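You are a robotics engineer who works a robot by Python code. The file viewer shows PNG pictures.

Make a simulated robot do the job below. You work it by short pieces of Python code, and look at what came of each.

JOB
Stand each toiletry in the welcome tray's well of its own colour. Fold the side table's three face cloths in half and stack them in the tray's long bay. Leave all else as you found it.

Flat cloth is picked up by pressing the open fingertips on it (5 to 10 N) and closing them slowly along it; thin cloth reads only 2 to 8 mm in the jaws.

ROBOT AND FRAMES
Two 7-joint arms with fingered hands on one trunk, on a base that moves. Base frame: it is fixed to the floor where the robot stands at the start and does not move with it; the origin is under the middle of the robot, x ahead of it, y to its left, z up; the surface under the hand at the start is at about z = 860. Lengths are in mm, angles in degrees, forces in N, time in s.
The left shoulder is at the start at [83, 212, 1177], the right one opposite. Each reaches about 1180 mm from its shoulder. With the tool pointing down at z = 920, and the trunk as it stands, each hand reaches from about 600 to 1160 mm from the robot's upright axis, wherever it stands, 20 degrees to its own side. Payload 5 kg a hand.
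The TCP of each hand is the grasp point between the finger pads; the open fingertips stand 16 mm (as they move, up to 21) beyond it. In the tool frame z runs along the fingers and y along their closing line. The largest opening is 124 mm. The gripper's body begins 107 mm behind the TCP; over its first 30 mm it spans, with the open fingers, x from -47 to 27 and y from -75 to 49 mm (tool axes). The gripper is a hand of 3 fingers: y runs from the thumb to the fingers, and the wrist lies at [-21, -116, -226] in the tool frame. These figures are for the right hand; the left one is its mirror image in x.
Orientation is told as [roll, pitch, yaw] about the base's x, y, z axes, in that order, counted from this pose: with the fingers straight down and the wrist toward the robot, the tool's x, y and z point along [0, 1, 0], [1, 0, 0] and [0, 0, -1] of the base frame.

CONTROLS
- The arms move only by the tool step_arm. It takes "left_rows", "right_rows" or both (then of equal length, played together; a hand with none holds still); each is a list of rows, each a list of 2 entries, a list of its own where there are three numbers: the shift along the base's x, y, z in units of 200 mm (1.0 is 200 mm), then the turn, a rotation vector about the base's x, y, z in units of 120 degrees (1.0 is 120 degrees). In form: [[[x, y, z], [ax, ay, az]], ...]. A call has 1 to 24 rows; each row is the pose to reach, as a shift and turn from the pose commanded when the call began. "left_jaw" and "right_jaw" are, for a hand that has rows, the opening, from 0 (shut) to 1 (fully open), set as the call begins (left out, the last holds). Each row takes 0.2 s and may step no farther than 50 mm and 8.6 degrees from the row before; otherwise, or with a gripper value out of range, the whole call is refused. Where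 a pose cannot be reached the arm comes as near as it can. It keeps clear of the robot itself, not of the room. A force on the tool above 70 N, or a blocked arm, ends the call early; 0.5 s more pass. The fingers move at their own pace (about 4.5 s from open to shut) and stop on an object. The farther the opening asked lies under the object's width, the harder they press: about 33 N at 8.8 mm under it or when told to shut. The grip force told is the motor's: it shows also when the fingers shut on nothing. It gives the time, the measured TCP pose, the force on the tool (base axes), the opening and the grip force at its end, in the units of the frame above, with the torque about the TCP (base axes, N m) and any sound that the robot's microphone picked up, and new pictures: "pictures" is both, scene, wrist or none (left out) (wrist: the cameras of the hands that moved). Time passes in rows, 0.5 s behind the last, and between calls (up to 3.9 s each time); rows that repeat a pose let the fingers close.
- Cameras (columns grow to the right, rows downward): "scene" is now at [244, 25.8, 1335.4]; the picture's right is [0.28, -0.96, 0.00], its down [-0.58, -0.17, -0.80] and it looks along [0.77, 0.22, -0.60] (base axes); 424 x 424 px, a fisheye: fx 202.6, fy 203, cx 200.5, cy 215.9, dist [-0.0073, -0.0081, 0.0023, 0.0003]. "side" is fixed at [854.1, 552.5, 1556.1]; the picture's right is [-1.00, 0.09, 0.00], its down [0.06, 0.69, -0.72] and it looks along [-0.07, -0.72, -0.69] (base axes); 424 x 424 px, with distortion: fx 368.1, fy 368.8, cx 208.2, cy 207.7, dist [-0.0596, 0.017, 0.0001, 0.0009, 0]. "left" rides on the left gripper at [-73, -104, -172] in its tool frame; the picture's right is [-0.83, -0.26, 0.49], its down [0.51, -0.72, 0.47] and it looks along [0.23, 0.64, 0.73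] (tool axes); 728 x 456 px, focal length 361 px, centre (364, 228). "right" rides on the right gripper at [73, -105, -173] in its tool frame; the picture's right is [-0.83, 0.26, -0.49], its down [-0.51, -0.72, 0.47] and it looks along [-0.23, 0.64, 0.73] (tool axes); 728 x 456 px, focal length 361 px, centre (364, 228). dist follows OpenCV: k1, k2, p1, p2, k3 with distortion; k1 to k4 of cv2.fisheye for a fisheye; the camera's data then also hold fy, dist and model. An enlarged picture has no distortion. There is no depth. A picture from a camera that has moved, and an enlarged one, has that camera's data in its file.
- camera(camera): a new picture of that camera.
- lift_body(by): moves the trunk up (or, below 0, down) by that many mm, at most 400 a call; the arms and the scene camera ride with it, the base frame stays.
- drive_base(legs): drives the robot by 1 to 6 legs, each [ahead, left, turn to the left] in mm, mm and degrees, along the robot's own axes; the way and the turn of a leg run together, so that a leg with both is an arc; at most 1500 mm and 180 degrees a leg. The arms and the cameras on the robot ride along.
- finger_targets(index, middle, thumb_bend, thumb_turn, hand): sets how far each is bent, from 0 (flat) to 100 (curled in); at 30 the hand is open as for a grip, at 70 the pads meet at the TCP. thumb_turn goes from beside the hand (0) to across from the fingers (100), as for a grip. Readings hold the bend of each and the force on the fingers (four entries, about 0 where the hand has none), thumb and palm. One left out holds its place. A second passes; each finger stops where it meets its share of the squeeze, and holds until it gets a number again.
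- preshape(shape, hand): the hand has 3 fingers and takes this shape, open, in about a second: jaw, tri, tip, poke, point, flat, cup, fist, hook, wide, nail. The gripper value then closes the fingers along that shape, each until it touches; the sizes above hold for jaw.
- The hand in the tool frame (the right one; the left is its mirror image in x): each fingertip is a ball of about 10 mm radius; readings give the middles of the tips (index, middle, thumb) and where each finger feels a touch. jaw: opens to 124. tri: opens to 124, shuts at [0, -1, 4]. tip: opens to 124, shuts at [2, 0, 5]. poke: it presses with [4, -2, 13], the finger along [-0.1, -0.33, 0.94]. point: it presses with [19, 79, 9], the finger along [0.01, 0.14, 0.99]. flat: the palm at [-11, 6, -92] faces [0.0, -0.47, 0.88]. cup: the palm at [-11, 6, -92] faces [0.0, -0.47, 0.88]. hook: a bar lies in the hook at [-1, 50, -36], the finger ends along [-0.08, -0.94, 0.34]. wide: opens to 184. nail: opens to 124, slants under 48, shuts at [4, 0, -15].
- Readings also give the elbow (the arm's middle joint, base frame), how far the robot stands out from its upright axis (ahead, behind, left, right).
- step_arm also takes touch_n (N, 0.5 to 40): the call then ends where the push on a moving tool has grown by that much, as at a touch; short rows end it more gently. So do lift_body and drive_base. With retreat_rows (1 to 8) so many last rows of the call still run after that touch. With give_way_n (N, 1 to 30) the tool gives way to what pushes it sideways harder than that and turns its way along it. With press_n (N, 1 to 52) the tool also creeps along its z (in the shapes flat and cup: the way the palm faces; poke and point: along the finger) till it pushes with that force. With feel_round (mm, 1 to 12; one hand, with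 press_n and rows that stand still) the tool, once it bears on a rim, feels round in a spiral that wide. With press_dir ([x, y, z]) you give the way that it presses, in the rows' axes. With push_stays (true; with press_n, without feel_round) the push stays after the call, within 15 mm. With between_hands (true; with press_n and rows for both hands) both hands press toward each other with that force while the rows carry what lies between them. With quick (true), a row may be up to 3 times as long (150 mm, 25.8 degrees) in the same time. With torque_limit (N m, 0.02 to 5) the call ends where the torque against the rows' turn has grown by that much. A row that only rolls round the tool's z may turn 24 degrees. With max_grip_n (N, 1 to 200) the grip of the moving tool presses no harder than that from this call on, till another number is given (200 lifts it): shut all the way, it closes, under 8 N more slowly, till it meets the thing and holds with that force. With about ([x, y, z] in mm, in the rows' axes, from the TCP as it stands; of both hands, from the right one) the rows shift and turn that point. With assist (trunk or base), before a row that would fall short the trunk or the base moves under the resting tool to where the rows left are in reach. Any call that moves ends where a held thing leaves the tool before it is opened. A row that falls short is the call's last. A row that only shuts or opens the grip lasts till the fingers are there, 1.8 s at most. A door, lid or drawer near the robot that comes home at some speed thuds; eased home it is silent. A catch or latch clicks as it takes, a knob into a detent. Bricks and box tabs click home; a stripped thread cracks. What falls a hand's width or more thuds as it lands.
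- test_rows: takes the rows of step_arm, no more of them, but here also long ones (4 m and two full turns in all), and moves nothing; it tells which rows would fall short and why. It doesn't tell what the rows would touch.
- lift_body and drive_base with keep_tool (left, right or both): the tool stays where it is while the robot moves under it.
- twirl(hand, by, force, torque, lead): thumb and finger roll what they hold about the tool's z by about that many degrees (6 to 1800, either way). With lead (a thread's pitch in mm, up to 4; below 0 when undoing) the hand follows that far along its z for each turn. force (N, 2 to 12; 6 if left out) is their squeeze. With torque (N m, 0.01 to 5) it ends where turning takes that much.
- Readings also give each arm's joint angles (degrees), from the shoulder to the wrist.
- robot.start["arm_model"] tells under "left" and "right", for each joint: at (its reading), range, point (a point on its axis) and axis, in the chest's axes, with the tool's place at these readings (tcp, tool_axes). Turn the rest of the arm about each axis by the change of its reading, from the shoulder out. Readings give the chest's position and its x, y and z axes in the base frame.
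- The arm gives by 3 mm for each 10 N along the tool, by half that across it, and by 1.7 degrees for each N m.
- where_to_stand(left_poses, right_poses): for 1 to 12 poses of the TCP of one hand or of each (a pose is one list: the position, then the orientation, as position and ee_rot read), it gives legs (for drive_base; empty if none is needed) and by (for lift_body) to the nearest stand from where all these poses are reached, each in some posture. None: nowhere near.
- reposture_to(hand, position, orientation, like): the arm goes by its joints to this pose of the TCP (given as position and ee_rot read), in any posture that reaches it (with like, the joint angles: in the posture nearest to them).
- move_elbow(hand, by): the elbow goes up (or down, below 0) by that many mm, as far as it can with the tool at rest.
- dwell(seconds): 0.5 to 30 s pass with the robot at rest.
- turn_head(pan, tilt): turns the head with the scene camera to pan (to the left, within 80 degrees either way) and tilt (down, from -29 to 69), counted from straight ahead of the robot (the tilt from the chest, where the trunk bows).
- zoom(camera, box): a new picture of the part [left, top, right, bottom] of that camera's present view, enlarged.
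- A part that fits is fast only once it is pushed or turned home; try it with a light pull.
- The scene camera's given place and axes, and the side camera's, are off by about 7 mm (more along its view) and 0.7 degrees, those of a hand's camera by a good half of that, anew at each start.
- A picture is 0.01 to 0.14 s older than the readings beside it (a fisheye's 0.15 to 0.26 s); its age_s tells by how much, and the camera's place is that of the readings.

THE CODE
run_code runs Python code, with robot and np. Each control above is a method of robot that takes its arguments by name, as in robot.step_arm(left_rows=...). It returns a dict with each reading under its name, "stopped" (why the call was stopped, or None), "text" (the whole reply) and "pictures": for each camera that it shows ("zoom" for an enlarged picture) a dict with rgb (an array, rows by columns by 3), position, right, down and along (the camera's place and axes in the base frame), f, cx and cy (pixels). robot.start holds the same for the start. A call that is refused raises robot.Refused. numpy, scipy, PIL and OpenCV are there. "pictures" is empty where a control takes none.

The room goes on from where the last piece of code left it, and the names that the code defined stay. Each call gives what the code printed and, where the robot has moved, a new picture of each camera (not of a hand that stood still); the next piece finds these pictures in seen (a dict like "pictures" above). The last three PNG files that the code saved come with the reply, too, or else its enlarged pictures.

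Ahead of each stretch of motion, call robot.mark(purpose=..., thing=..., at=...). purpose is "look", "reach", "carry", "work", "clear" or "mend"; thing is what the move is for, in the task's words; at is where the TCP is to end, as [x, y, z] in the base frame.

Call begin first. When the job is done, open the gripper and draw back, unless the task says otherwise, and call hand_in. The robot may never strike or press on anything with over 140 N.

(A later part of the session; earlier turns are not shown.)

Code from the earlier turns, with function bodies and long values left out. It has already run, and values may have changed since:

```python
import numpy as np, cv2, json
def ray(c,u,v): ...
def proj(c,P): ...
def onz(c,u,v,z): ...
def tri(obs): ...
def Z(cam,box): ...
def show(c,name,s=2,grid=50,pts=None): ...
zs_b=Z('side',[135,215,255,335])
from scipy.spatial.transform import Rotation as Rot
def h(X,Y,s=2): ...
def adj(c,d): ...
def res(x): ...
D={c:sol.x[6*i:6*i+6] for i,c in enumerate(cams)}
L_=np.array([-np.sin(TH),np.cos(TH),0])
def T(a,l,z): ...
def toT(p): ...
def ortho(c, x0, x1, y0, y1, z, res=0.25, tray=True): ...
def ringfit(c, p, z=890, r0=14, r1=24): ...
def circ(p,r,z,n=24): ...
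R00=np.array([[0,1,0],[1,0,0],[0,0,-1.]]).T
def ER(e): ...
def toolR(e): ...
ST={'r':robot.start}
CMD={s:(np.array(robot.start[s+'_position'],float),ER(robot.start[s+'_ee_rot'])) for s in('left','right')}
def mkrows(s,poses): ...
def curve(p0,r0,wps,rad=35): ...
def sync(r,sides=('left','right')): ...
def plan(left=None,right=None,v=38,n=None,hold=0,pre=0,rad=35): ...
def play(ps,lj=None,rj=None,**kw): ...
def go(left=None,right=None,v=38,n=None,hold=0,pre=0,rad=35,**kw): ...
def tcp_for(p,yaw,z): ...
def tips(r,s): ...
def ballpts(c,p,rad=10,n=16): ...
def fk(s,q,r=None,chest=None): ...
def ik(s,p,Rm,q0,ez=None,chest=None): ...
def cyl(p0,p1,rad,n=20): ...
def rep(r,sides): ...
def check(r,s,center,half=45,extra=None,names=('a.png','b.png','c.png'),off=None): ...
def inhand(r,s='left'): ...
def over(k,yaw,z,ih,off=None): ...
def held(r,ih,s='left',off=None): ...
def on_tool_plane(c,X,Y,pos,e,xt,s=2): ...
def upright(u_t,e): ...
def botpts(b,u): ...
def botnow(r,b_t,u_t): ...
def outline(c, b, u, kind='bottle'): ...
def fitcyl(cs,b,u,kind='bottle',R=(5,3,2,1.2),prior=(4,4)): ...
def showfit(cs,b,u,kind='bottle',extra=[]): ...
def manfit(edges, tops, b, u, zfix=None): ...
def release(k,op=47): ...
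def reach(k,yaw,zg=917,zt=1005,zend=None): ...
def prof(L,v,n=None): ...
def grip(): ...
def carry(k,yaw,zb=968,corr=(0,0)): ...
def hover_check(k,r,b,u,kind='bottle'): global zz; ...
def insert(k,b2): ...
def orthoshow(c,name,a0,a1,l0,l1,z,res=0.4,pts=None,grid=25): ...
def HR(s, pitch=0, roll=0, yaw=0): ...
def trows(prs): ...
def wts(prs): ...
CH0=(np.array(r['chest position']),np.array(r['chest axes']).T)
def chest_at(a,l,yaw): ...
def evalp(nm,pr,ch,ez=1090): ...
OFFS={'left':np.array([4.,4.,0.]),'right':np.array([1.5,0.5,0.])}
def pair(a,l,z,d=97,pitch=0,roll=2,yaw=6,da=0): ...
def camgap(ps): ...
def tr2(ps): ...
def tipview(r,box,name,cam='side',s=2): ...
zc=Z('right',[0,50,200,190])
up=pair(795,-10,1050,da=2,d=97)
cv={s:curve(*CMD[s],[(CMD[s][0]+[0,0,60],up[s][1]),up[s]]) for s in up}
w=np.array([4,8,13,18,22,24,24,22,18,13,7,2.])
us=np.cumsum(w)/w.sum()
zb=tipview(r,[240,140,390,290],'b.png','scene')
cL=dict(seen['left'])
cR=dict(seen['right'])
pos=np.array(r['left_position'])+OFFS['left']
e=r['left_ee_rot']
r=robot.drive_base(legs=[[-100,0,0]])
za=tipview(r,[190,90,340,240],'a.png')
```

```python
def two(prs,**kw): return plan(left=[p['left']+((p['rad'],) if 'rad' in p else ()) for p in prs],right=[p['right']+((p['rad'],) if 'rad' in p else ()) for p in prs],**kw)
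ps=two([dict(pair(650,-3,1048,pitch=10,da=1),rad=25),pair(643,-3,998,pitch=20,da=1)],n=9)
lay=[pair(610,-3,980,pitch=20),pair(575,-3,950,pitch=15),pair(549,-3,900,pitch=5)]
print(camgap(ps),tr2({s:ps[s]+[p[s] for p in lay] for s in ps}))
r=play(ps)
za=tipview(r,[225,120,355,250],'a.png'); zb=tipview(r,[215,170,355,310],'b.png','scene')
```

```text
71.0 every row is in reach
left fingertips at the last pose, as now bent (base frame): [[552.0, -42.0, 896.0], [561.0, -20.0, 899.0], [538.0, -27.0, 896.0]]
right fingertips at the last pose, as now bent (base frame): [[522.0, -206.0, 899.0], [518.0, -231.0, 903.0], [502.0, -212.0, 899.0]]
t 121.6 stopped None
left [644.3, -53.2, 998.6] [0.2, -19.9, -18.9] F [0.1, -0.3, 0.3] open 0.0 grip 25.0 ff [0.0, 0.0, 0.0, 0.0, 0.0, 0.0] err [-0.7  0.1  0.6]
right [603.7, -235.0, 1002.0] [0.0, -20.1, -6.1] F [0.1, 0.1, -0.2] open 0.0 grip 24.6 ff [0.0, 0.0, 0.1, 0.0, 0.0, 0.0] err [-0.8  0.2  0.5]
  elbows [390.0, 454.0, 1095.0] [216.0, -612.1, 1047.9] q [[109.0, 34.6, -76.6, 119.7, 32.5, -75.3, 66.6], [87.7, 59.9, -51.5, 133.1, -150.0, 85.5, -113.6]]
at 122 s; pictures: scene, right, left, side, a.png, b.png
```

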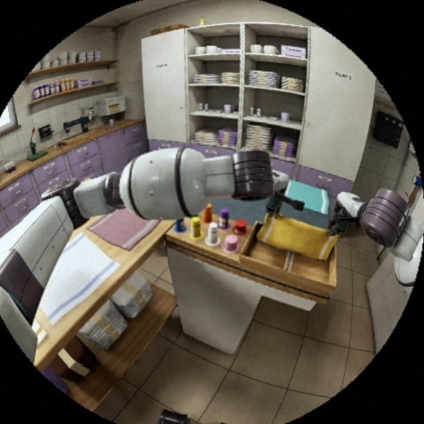

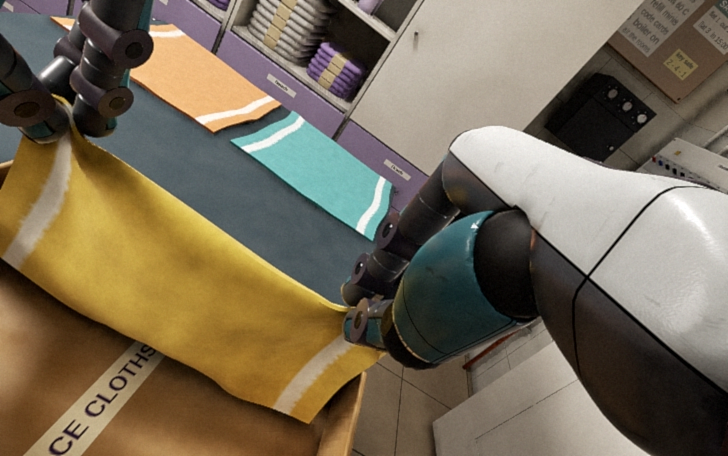

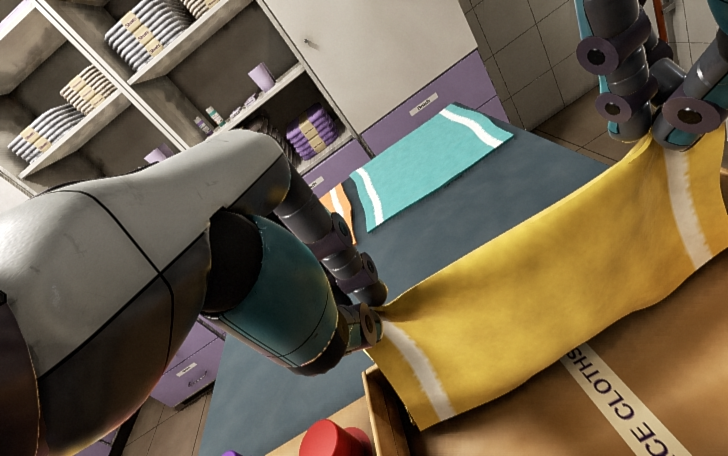

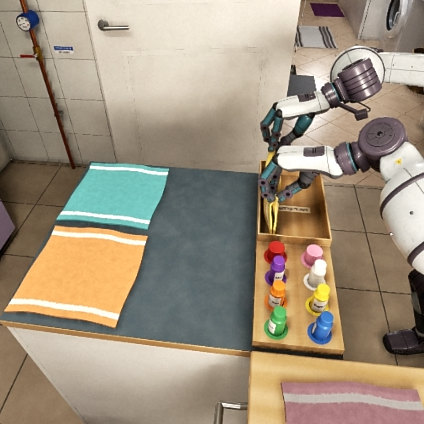

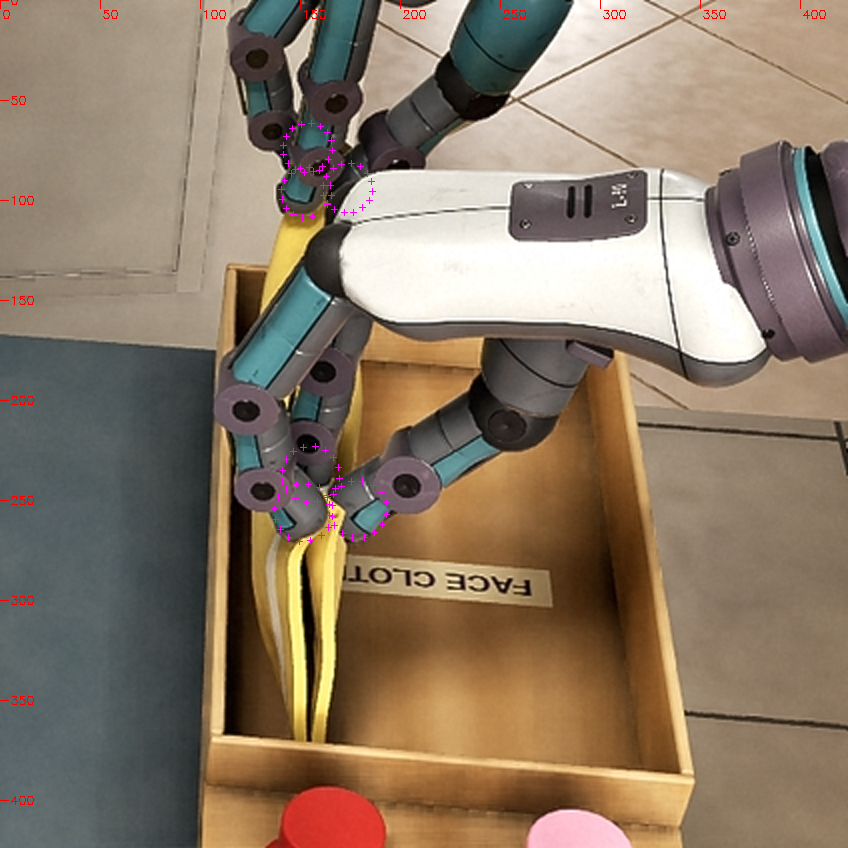

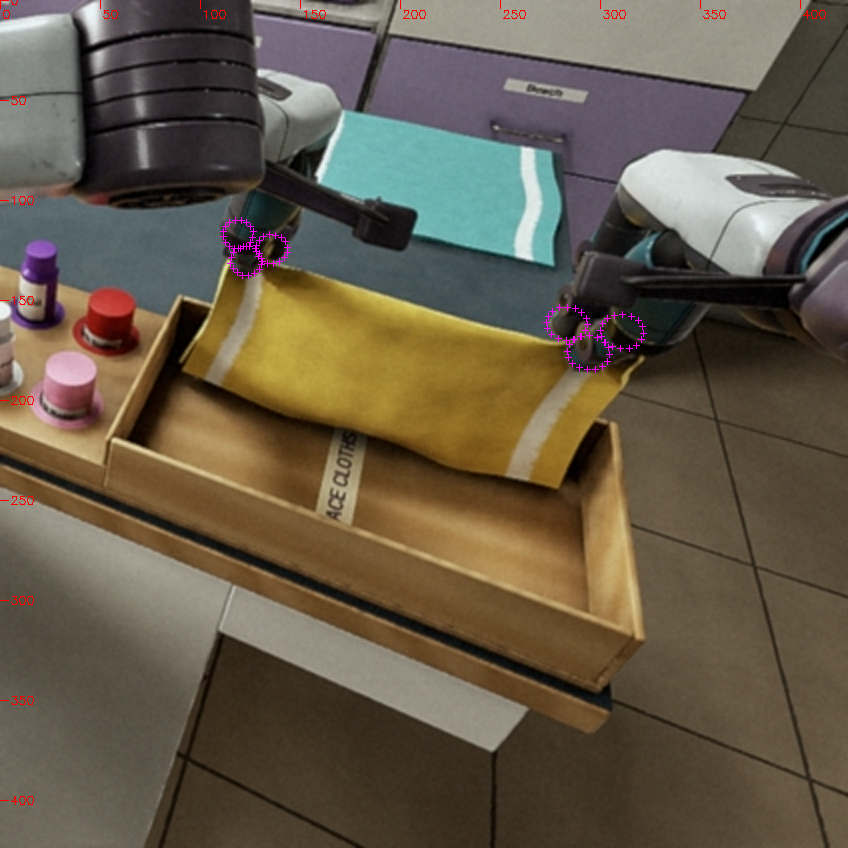

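```python
def handcams():
    o=[]
    for s in('left','right'):
        c=dict(robot.camera(camera=s)['pictures'][s]);c['position']=c['position']+OFFS[s];o.append(c)
    return o
cL,cR=handcams()
for nm,o in[('left bottom',[(zb,*h(181,370)),(cL,420,429)]),('left stripe',[(zb,*h(213,384)),(cL,447,419),(cR,10,262)]),('right bottom',[(zb,*h(558,488)),(cR,308,423)]),('right stripe',[(zb,*h(516,479)),(cR,281,411),(cL,704,264)])]:
    p,e=tri(o);print(nm,toT(p).round(1),np.round(e,1))
# side view: a of the left end, assuming l=120
def on_l(c,X,Y,l,s=2):
    o,d=ray(c,*h(X,Y,s)); t=(l-o@L_)/(d@L_); return toT(o+t*d)
for X,Y in[(338,510),(330,600),(328,680),(320,738),(296,560),(294,650),(300,738)]: print(X,Y,on_l(za,X,Y,120).round(0))
show(cL,'b.png',s=1.5,pts=np.array([T(a,l,868) for a in(620,640,660) for l in range(-130,131,20)]))
show(cR,'c.png',s=1.5,pts=np.array([T(a,l,868) for a in(620,640,660) for l in range(-130,131,20)]))
```

```text
left bottom [638.2 124.9 871.4] [1. 1.]
left stripe [631.8  99.9 873.5] [2.  3.3 1.6]
right bottom [ 634.3 -126.9  879.1] [0.3 0.3]
right stripe [ 644.6 -107.1  862.7] [2.3 2.9 2.7]
338 510 [ 640.  120. 1010.]
330 600 [637. 120. 968.]
328 680 [633. 120. 928.]
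320 738 [632. 120. 897.]
296 560 [651. 120. 986.]
294 650 [647. 120. 942.]
300 738 [640. 120. 896.]
at 122 s; pictures: b.png, c.png
```

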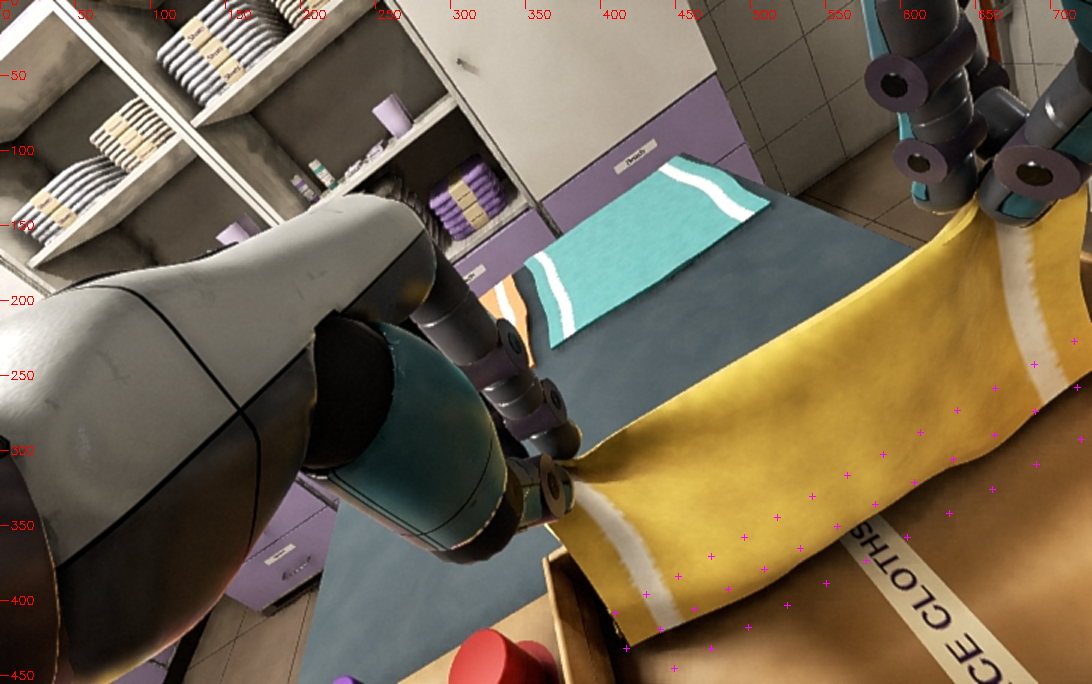

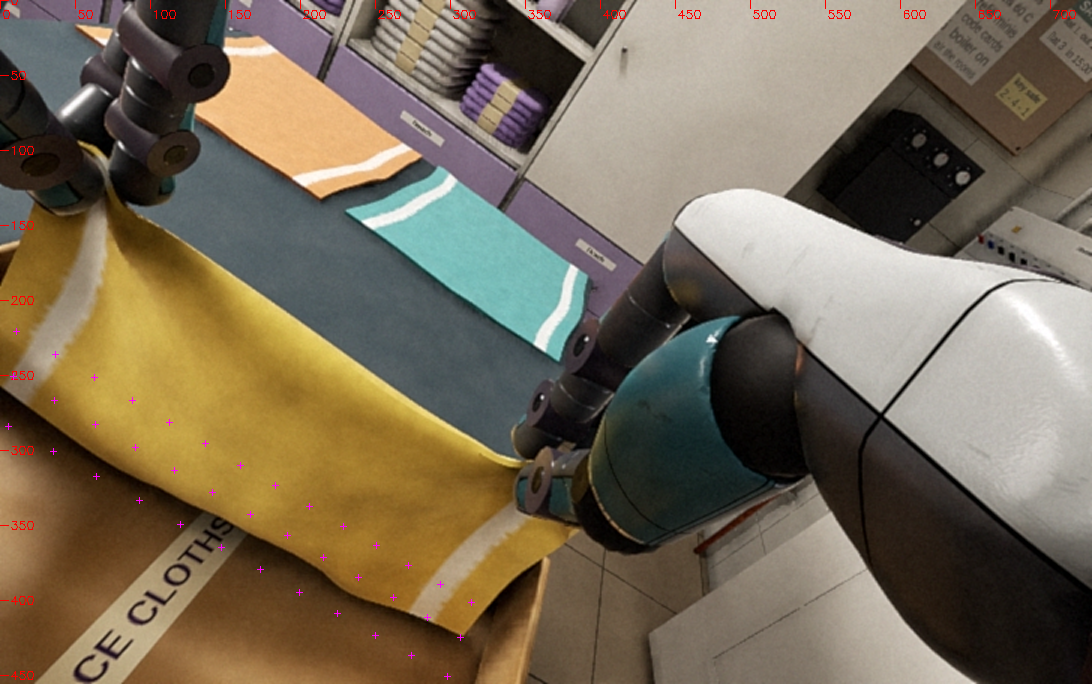

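```python
def rowsT(L,l=-3,da=1,d=97):
    prs=[pair(a,l,z,pitch=p,da=da,d=d) for a,z,p in L]; return {s:[q[s] for q in prs] for s in('left','right')}
r=play(rowsT([(654,998,20),(665,996,19),(666,993,18),(660,991,17),(650,989,16),(638,985,15),(625,979,14),(614,973,13)]))
za=tipview(r,[235,130,345,240],'a.png'); zb=tipview(r,[215,170,355,310],'b.png','scene')
```

```text
t 124.0 stopped None
left [615.9, -47.2, 974.1] [-0.4, -13.4, -18.7] F [-0.1, -0.2, 0.1] open 0.0 grip 25.3 ff [0.0, 0.0, 0.1, 0.1, 0.1, 0.0] err [-0.8 -0.2  1.1]
right [574.6, -229.0, 977.7] [0.4, -13.4, -6.3] F [0.2, 0.0, 0.1] open 0.0 grip 25.3 ff [0.1, 0.0, 0.0, 0.0, 0.0, 0.0] err [-1.6 -0.2  1.2]
  elbows [386.9, 457.1, 1090.9] [213.9, -612.0, 1046.0] q [[108.3, 34.9, -76.7, 120.8, 38.1, -78.1, 66.2], [87.1, 60.0, -51.6, 134.2, -144.3, 88.6, -112.9]]
at 125 s; pictures: scene, right, left, side, a.png, b.png
```

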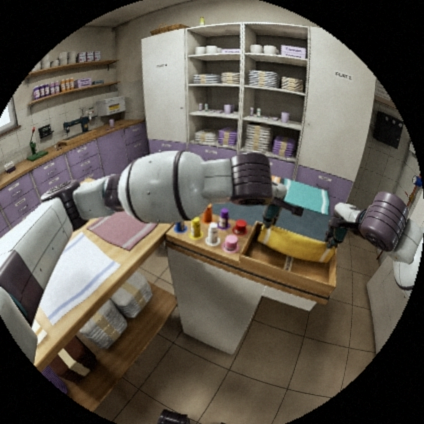

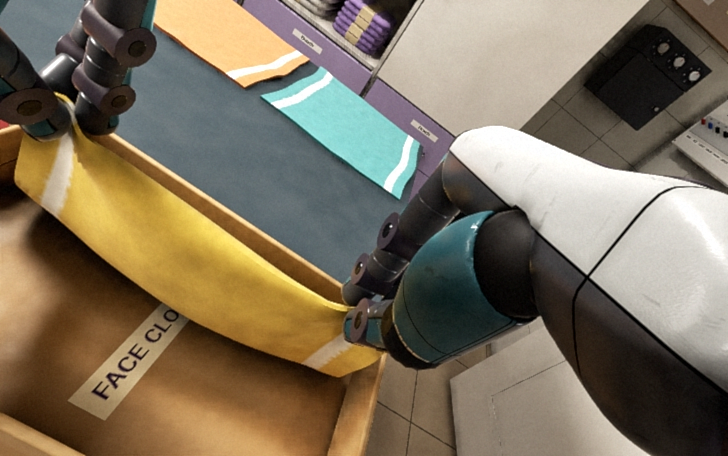

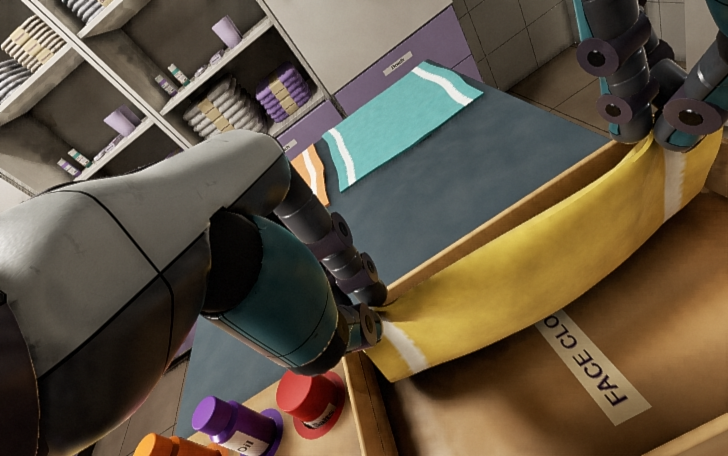

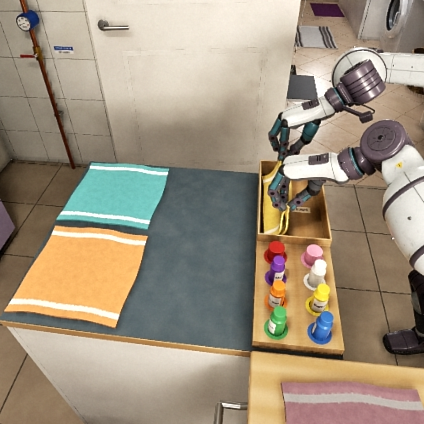

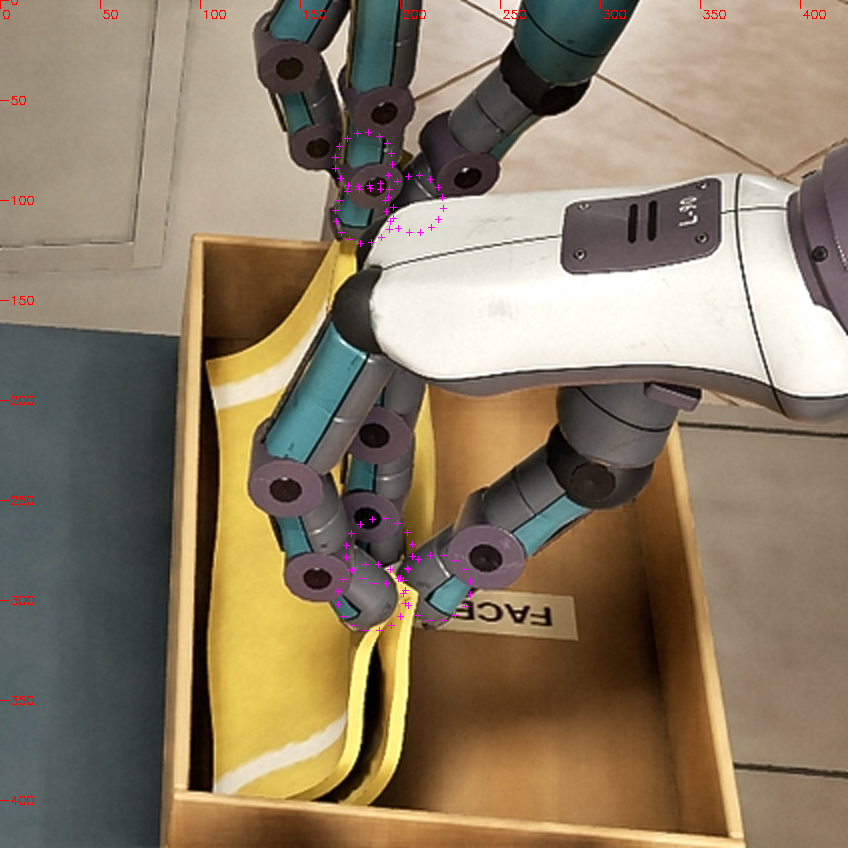

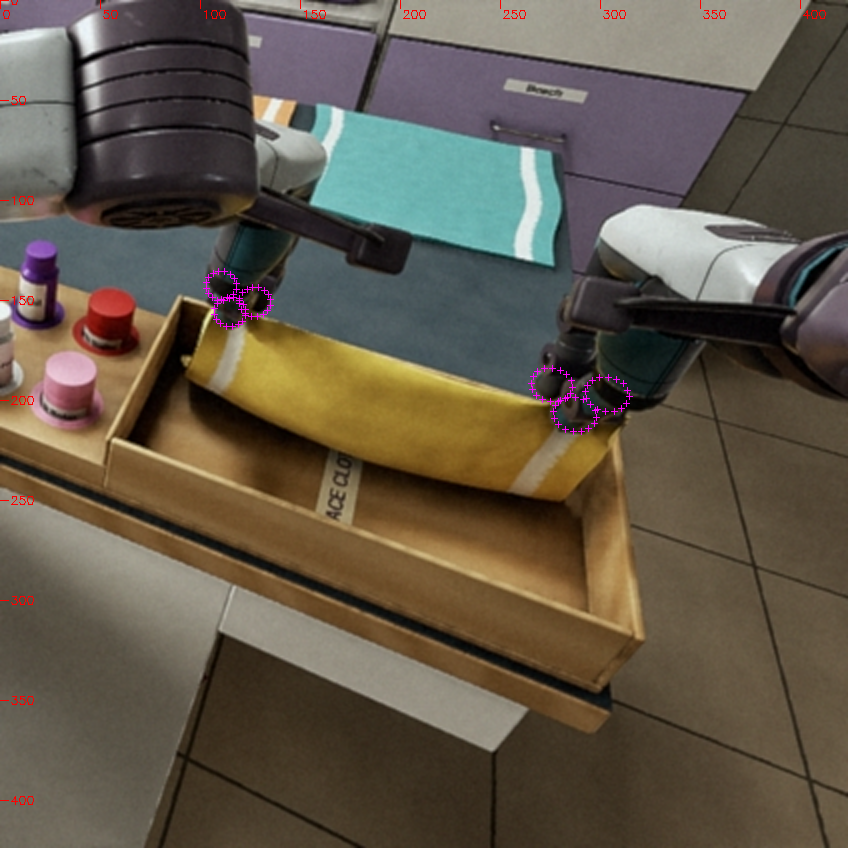

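```python
r=play(rowsT([(604,967,12),(591,957,11),(577,944,9),(565,930,8),(555,916,7),(549,904,6),(547,898,5)]))
za=tipview(r,[245,140,355,250],'a.png'); zb=tipview(r,[215,180,355,320],'b.png','scene')
```

```text
t 126.7 stopped None
left [550.6, -32.8, 898.5] [-1.5, -5.3, -18.8] F [-0.2, -0.2, 0.3] open 0.0 grip 25.2 ff [0.0, 0.1, 0.1, 0.1, 0.1, 0.0] err [-0.7 -0.5  0.5]
right [510.1, -214.4, 902.3] [1.2, -5.2, -6.4] F [0.3, 0.1, 0.1] open 0.0 grip 24.6 ff [0.0, 0.1, 0.0, 0.0, 0.0, 0.0] err [-0.7 -0.3  0.8]
  elbows [369.1, 472.2, 1058.0] [190.0, -619.1, 1027.1] q [[103.5, 37.1, -79.3, 125.9, 39.5, -80.3, 68.8], [80.8, 61.6, -54.1, 138.7, -143.4, 89.4, -108.0]]
at 127 s; pictures: scene, right, left, side, a.png, b.png
```

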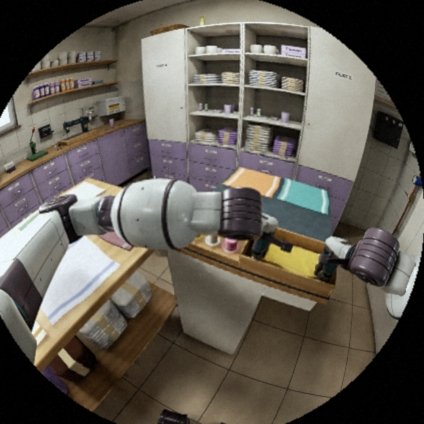

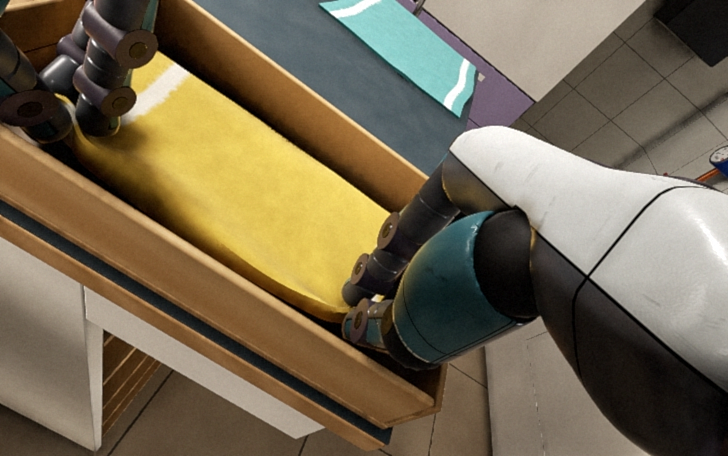

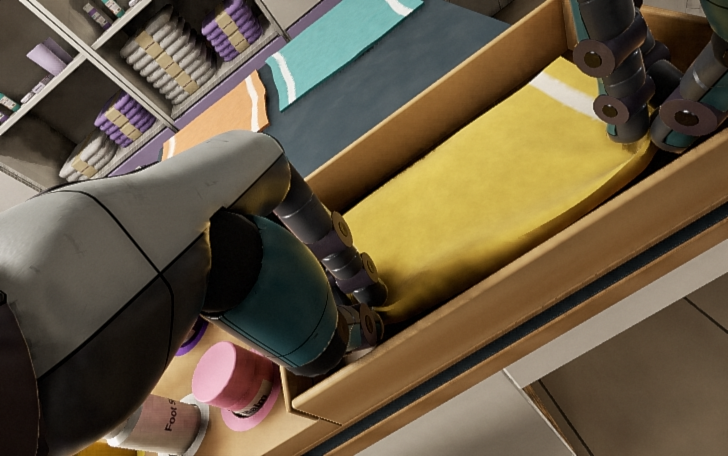

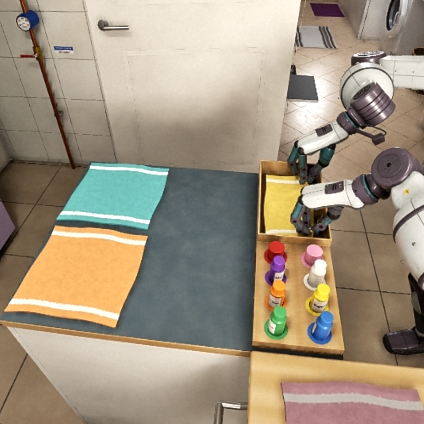

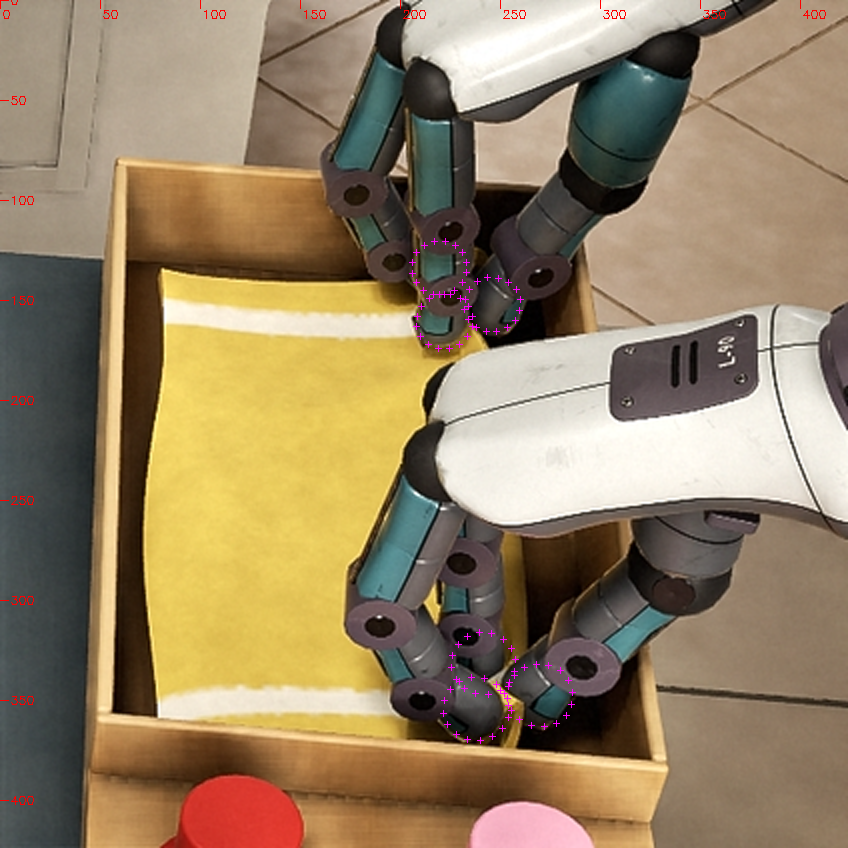

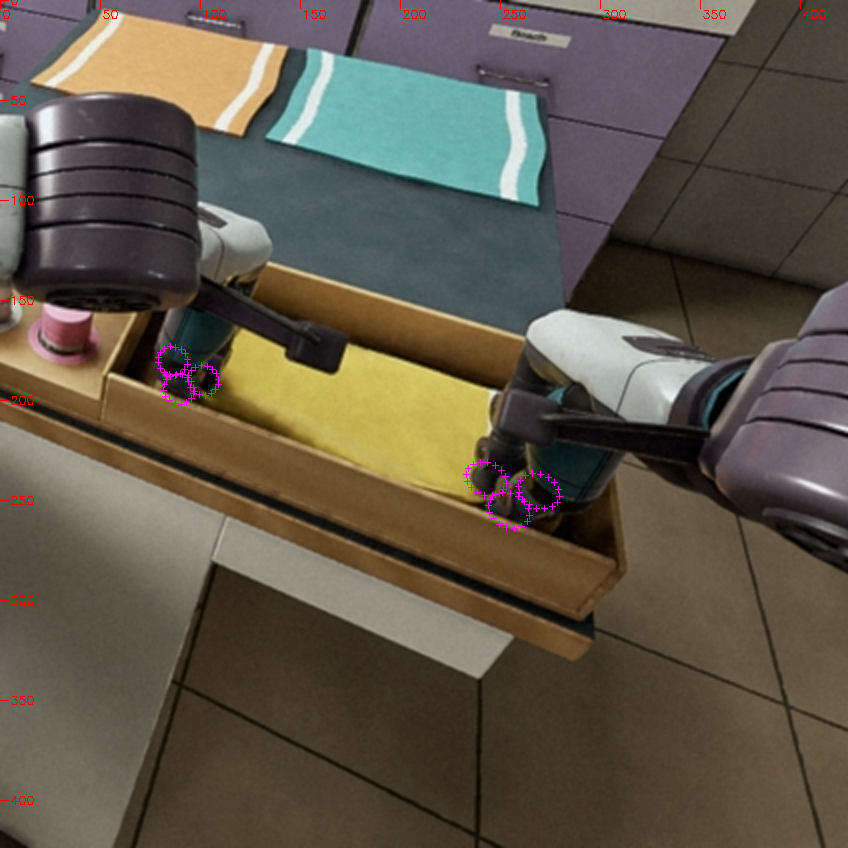

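```python
robot.mark(purpose='clear',thing='yellow face cloth',at=list(pair(580,-3,985)['left'][0]))
r=play(rowsT([(547,898,5),(547,899,5),(547.5,902,5),(548,910,5),(549,925,4),(552,945,3),(560,965,2),(572,980,1),(580,985,0)]),lj=15,rj=15)
za=adj(Z('side',[245,145,345,245]),D['side']);show(za,'a.png'); zb=adj(Z('scene',[225,200,345,320]),D['scene']);show(zb,'b.png')
```

```text
t 129.6 stopped None
left [582.6, -39.2, 986.1] [-2.1, -0.3, -18.8] F [-0.1, -0.1, -0.3] open 14.4 grip 0.2 ff [0.1, 0.0, 0.0, 0.0, 0.1, 0.1] err [-0.9  0.3  1.1]
right [542.0, -220.5, 989.7] [2.1, -0.2, -6.4] F [0.2, 0.1, 0.2] open 12.4 grip 0.1 ff [0.0, 0.0, 0.1, 0.1, 0.0, 0.0] err [-1.   0.9  1.2]
  elbows [396.1, 450.0, 1112.8] [231.9, -603.9, 1056.0] q [[111.5, 33.9, -74.1, 118.7, 55.0, -84.2, 63.2], [90.8, 58.2, -48.5, 132.0, -127.5, 96.1, -113.9]]
at 130 s; pictures: scene, right, left, side, a.png, b.png
```

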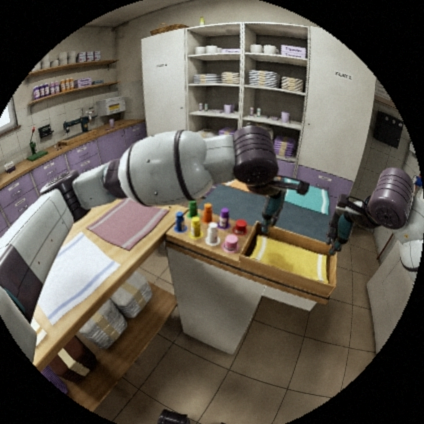

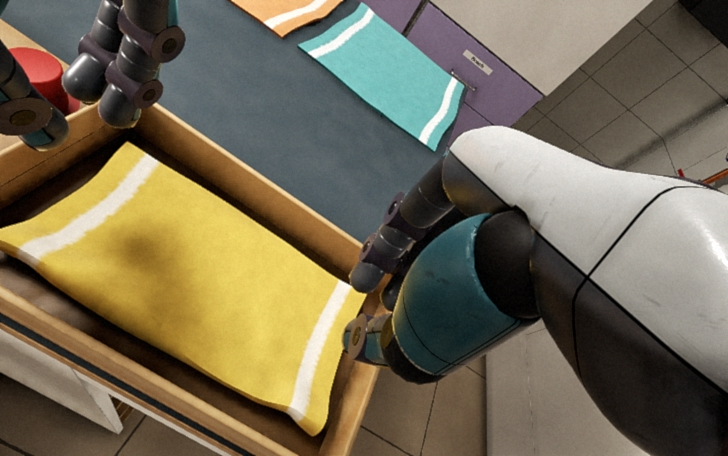

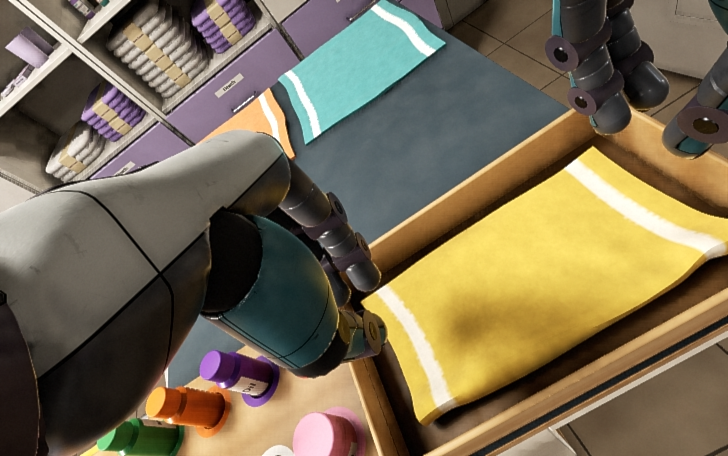

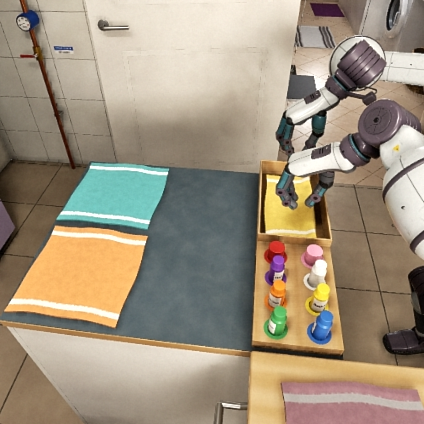

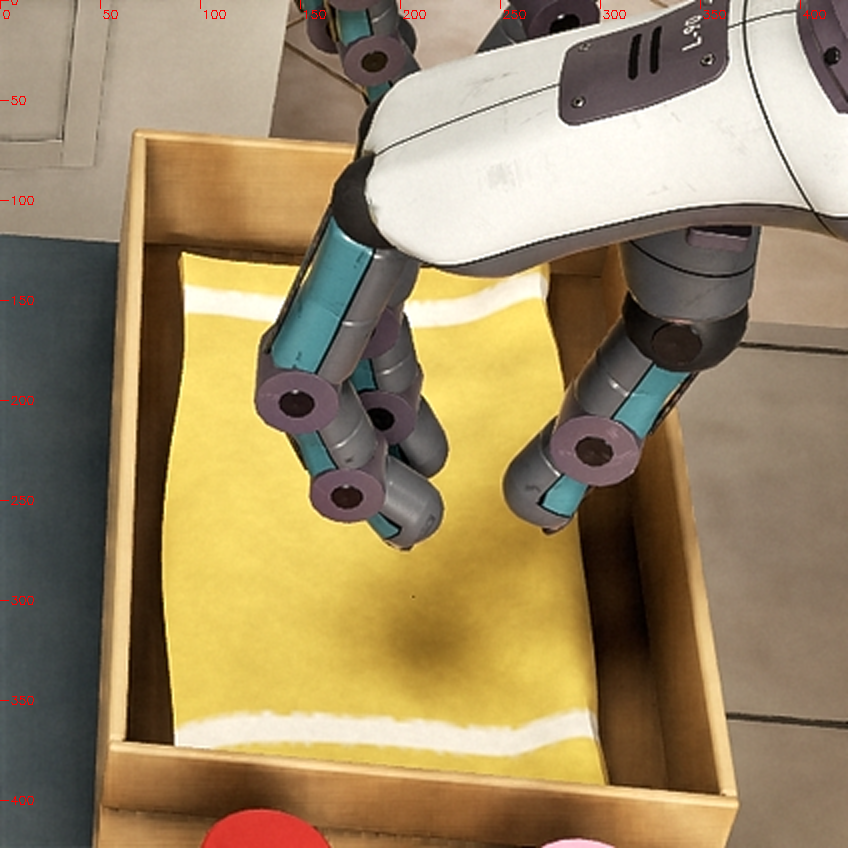

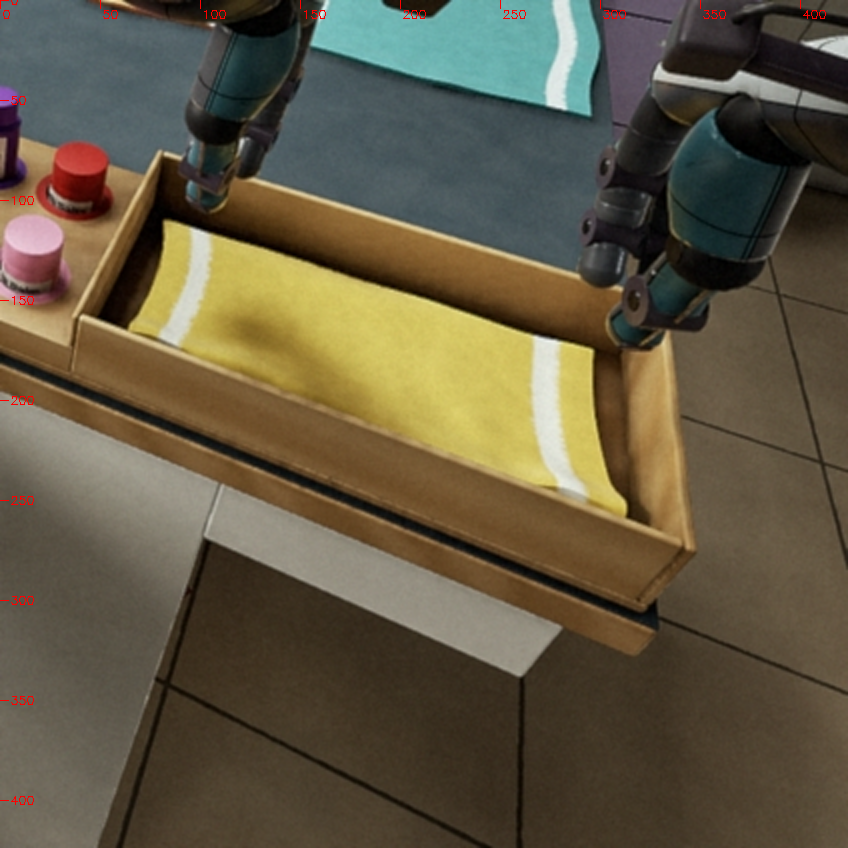

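```python
cL,cR=handcams()
for nm,o in[('far right',[(za,*h(181,253)),(zb,*h(594,349)),(cL,591,146)]),('far left',[(zb,*h(165,220)),(cL,362,300),(cR,128,142)]),('stripe far R',[(za,*h(184,299)),(zb,*h(546,338)),(cL,572,162),(cR,345,284)]),('fold right',[(za,*h(549,265)),(cR,318,434)]),('fold left',[(zb,*h(130,328)),(cL,421,423)])]:
    p,e=tri(o);print(nm,toT(p).round(1),np.round(e,1))
def chest_xy(x,y,yaw=0):
    Rz=Rot.from_euler('z',yaw,degrees=True).as_matrix(); return (Rz@CH0[0]+[x,y,0],Rz@CH0[1])
def track(s,q,ch,poses):
    out=[]
    p0,R0,_=fk(s,q,chest=ch)
    f,L=curve(p0,Rot.from_matrix(R0@R00.T),poses)
    for u in np.linspace(0,1,12)[1:]:
        p,R=f(u); q,e,el=ik(s,p,R.as_matrix()@R00,q,None,chest=ch); out.append((e,el[2]))
    print(s,'q',q.round(0),'maxerr',round(max(o[0] for o in out),1),'min elbow z',round(min(o[1] for o in out)),'elbow',el.round(0)); return q
for nm,l,xy in[('teal',-16,(60,0)),('teal',-16,(90,0)),('orange',258,(60,0)),('orange',258,(90,0))]:
    print(nm,xy)
    for s in('left','right'): track(s,np.array(r[s+'_joint angles']),chest_xy(*xy),[pair(1069,l,950)[s],pair(1069,l,878)[s]])
```

```text
far right [ 652.1 -122.6  879.3] [2.  3.3 5. ]
far left [652.1 125.2 871.9] [1.4 1.1 2.4]
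stripe far R [ 650.3 -102.1  876.4] [1.5 1.5 3.9 3.2]
fold right [ 526.7 -135.9  878.4] [0.8 0.8]
fold left [530.2 115.8 891.8] [0.6 0.6]
teal (60, 0)
left q [111.   2. -76.  47.  57. -58.  31.] maxerr 0.0 min elbow z 1096 elbow [ 615.  189. 1096.]
right q [  95.   42.  -53.   75. -132.   69. -147.] maxerr 0.0 min elbow z 1029 elbow [ 490. -508. 1029.]
teal (90, 0)
left q [110.   5. -78.  57.  55. -61.  36.] maxerr 0.0 min elbow z 1089 elbow [ 644.  221. 1089.]
right q [  93.   45.  -53.   82. -132.   70. -144.] maxerr 0.0 min elbow z 1026 elbow [ 499. -529. 1026.]
orange (60, 0)
left q [110.  18. -71.  45.  69. -55.   8.] maxerr 0.0 min elbow z 1093 elbow [ 601.  328. 1093.]
right q [ 102.   17.  -61.   61. -142.   72. -134.] maxerr 0.0 min elbow z 1040 elbow [ 589. -325. 1043.]
orange (90, 0)
left q [108.  23. -72.  56.  66. -57.  14.] maxerr 0.0 min elbow z 1086 elbow [ 618.  367. 1086.]
right q [ 101.   21.  -61.   69. -142.   75. -131.] maxerr 0.0 min elbow z 1032 elbow [ 609. -350. 1032.]
at 130 s; pictures: none, as the robot has not moved
```

```python
robot.mark(purpose='reach',thing='teal face cloth',at=list(pair(1071,-16,878,da=2)['left'][0]))
r=robot.drive_base(legs=[[170,0,0]]); ST['r']=r; sync(r); rep(r,['left','right']); print(r['robot x, y, heading'])
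assert not r['stopped']
ps=two([dict(pair(1060,-14,950,da=2),rad=60),pair(1071,-16,897,da=2)],v=36)
t=tr2({s:ps[s]+[pair(1071,-16,876,da=2)[s]] for s in ps}); print(camgap(ps),t); assert t.startswith('every')
r=play(ps,lj=46,rj=46)
za=tipview(r,[45,115,175,245],'a.png')
```

```text
t 131.6 stopped None
left [753.0, -36.5, 985.8] [-2.0, -0.5, -18.5] F [-0.2, -0.2, 0.0] open 14.4 grip 0.1 ff [0.0, 0.0, 0.0, 0.0, 0.0, 0.0] err [0. 0. 0.]
right [713.1, -218.3, 989.8] [2.1, -0.4, -6.2] F [0.6, 0.0, -0.3] open 12.4 grip 0.0 ff [0.1, 0.1, 0.0, 0.0, 0.0, 0.1] err [0. 0. 0.]
  elbows [564.1, 452.0, 1112.1] [404.9, -602.9, 1056.1] q [[111.5, 33.9, -74.2, 118.7, 54.8, -84.1, 63.2], [90.8, 58.3, -48.5, 132.0, -127.6, 96.0, -113.9]]
[72.4, 0.9, 0.1]
71.0 every row is in reach
left fingertips at the last pose, as now bent (base frame): [[1074.0, -174.0, 871.0], [1082.0, -151.0, 870.0], [1044.0, -154.0, 872.0]]
right fingertips at the last pose, as now bent (base frame): [[1038.0, -335.0, 874.0], [1034.0, -359.0, 874.0], [1000.0, -339.0, 875.0]]
t 134.6 stopped None
left [1061.4, -159.8, 896.9] [-1.9, -0.2, -18.6] F [-0.2, -0.1, 0.3] open 44.4 grip 0.0 ff [0.0, 0.1, 0.1, 0.0, 0.0, 0.1] err [ 0.7  0.1 -0.1]
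right [1019.3, -341.5, 900.5] [2.1, -0.2, -6.6] F [0.0, 0.0, 0.1] open 40.6 grip 0.0 ff [0.1, 0.0, 0.0, 0.0, 0.0, 0.0] err [ 1.  -0.1  0. ]
  elbows [628.0, 197.0, 1100.9] [497.0, -518.0, 1036.1] q [[111.6, 2.2, -75.9, 50.0, 56.6, -60.3, 31.8], [95.9, 43.4, -53.1, 78.0, -131.1, 71.0, -145.6]]
at 135 s; pictures: scene, right, left, side, a.png
```

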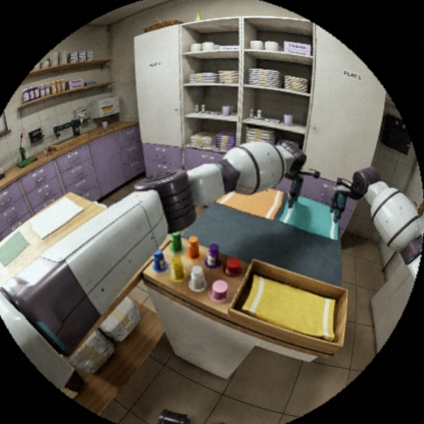

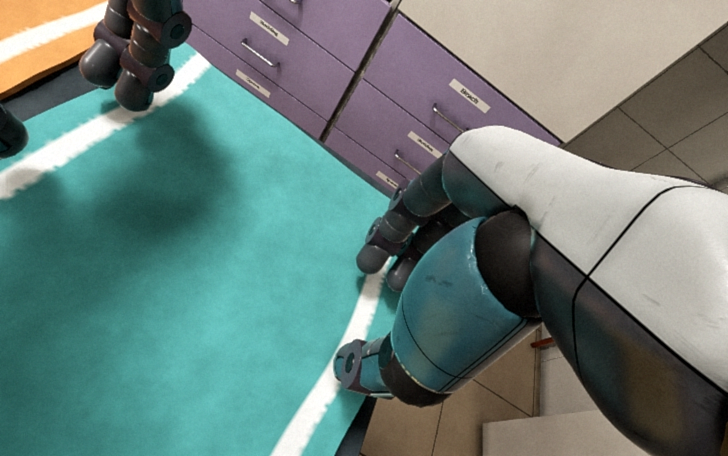

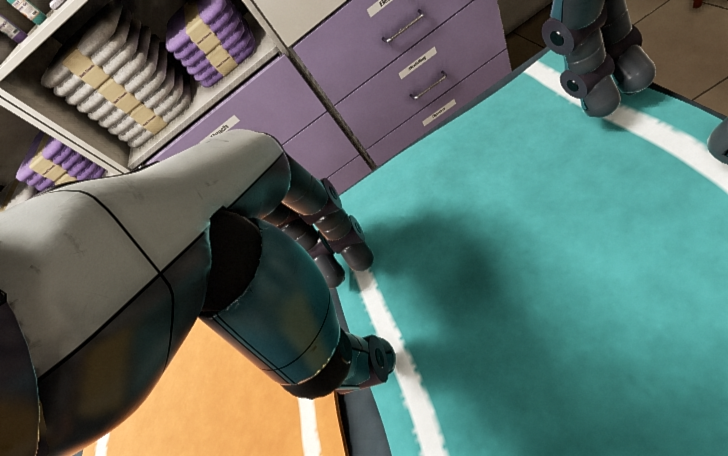

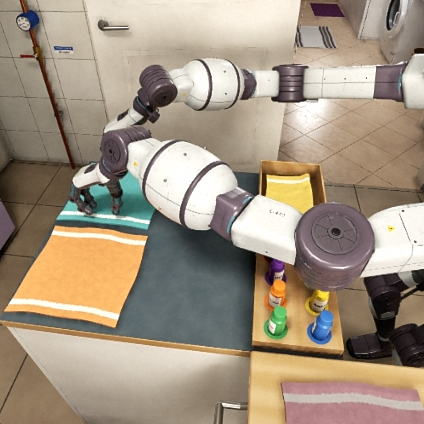

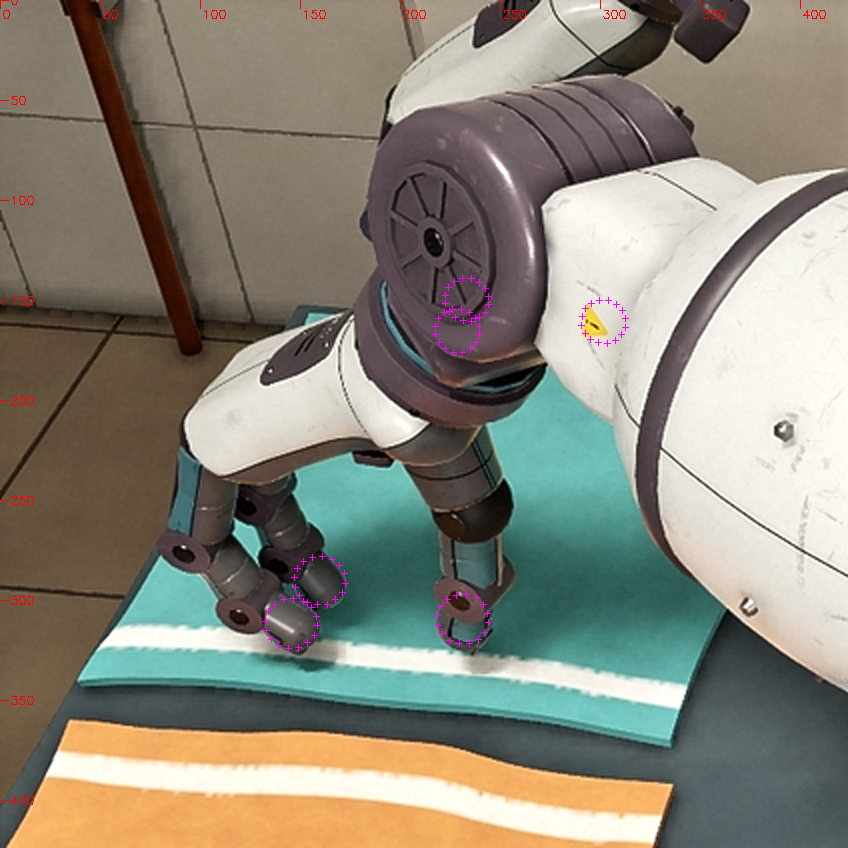

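```python
def pinch(name,a,l):
    t1=pair(a,l,887,da=2)
    robot.mark(purpose='work',thing=name,at=list(pair(a,l,879,da=2)['left'][0]))
    r=play(plan(left=[t1['left']],right=[t1['right']],n=2,hold=4),press_n=6,max_grip_n=25)
    print(r['left_moment'],r['right_moment'])
    assert min(r['left_contact_force'][2],r['right_contact_force'][2])>3
    r=play({s:[CMD[s]]*10 for s in('left','right')},lj=0,rj=0,press_n=6,max_grip_n=25)
    print(r['left_fingertips'],r['right_fingertips'],[toT(np.array(r[s+'_position'])+OFFS[s]).round(1) for s in('left','right')])
    return r
r=pinch('teal face cloth',1071,-16)
za=tipview(r,[45,115,175,245],'a.png'); zb=tipview(r,[265,160,365,260],'b.png','scene')
```

```text
t 136.3 stopped None
left [1061.1, -159.8, 879.1] [-1.8, -0.5, -18.6] F [1.4, 0.3, 5.4] open 46.0 grip 0.1 ff [0.0, 0.1, 0.1, 0.0, 0.0, 0.0] err [0. 0. 0.]
right [1018.6, -341.5, 881.9] [2.1, -0.4, -6.6] F [0.4, -0.6, 3.6] open 48.7 grip 2.2 ff [0.0, 0.1, 0.1, 0.0, 0.0, 0.0] err [0. 0. 0.]
  elbows [625.9, 196.0, 1090.9] [494.0, -518.0, 1027.9] q [[110.3, 2.0, -76.0, 49.6, 55.6, -59.1, 31.9], [94.6, 43.5, -53.5, 77.8, -131.7, 69.4, -145.2]]
[0.05, -0.04, 0.0] [-0.07, 0.02, -0.02]
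t 137.5 stopped stopped in row 1 (right hand): the held thing left the tool; the commanded pose is now the measured one
left [1061.4, -160.4, 880.2] [-1.9, -0.6, -18.7] F [-0.1, -0.6, 1.3] open 27.6 grip 0.0 ff [0.0, 0.0, 0.0, 0.1, 0.0, 0.1] err [0. 0. 0.]
right [1018.4, -340.5, 881.7] [2.1, -0.4, -6.6] F [0.6, 0.5, 5.5] open 15.8 grip 0.1 ff [0.0, 0.0, 0.0, 0.0, 0.0, 0.0] err [0. 0. 0.]
  elbows [625.9, 196.0, 1090.9] [494.0, -518.0, 1027.9] q [[110.3, 2.0, -75.9, 49.7, 55.5, -59.0, 31.9], [94.6, 43.4, -53.5, 77.9, -131.8, 69.3, -145.1]]
  !! stopped in row 1 (right hand): the held thing left the tool; the commanded pose is now the measured one
[[-8.5, 14.9, 4.6], [15.6, 29.6, 5.4], [-0.4, -24.2, 2.5]] [[8.9, 16.6, 5.2], [-15.1, 21.3, 4.9], [1.0, -16.0, 2.7]] [array([1073.8,   80.7,  880.2]), array([1068.9, -112.1,  878.2])]
at 139 s; pictures: scene, right, left, side, a.png, b.png
```

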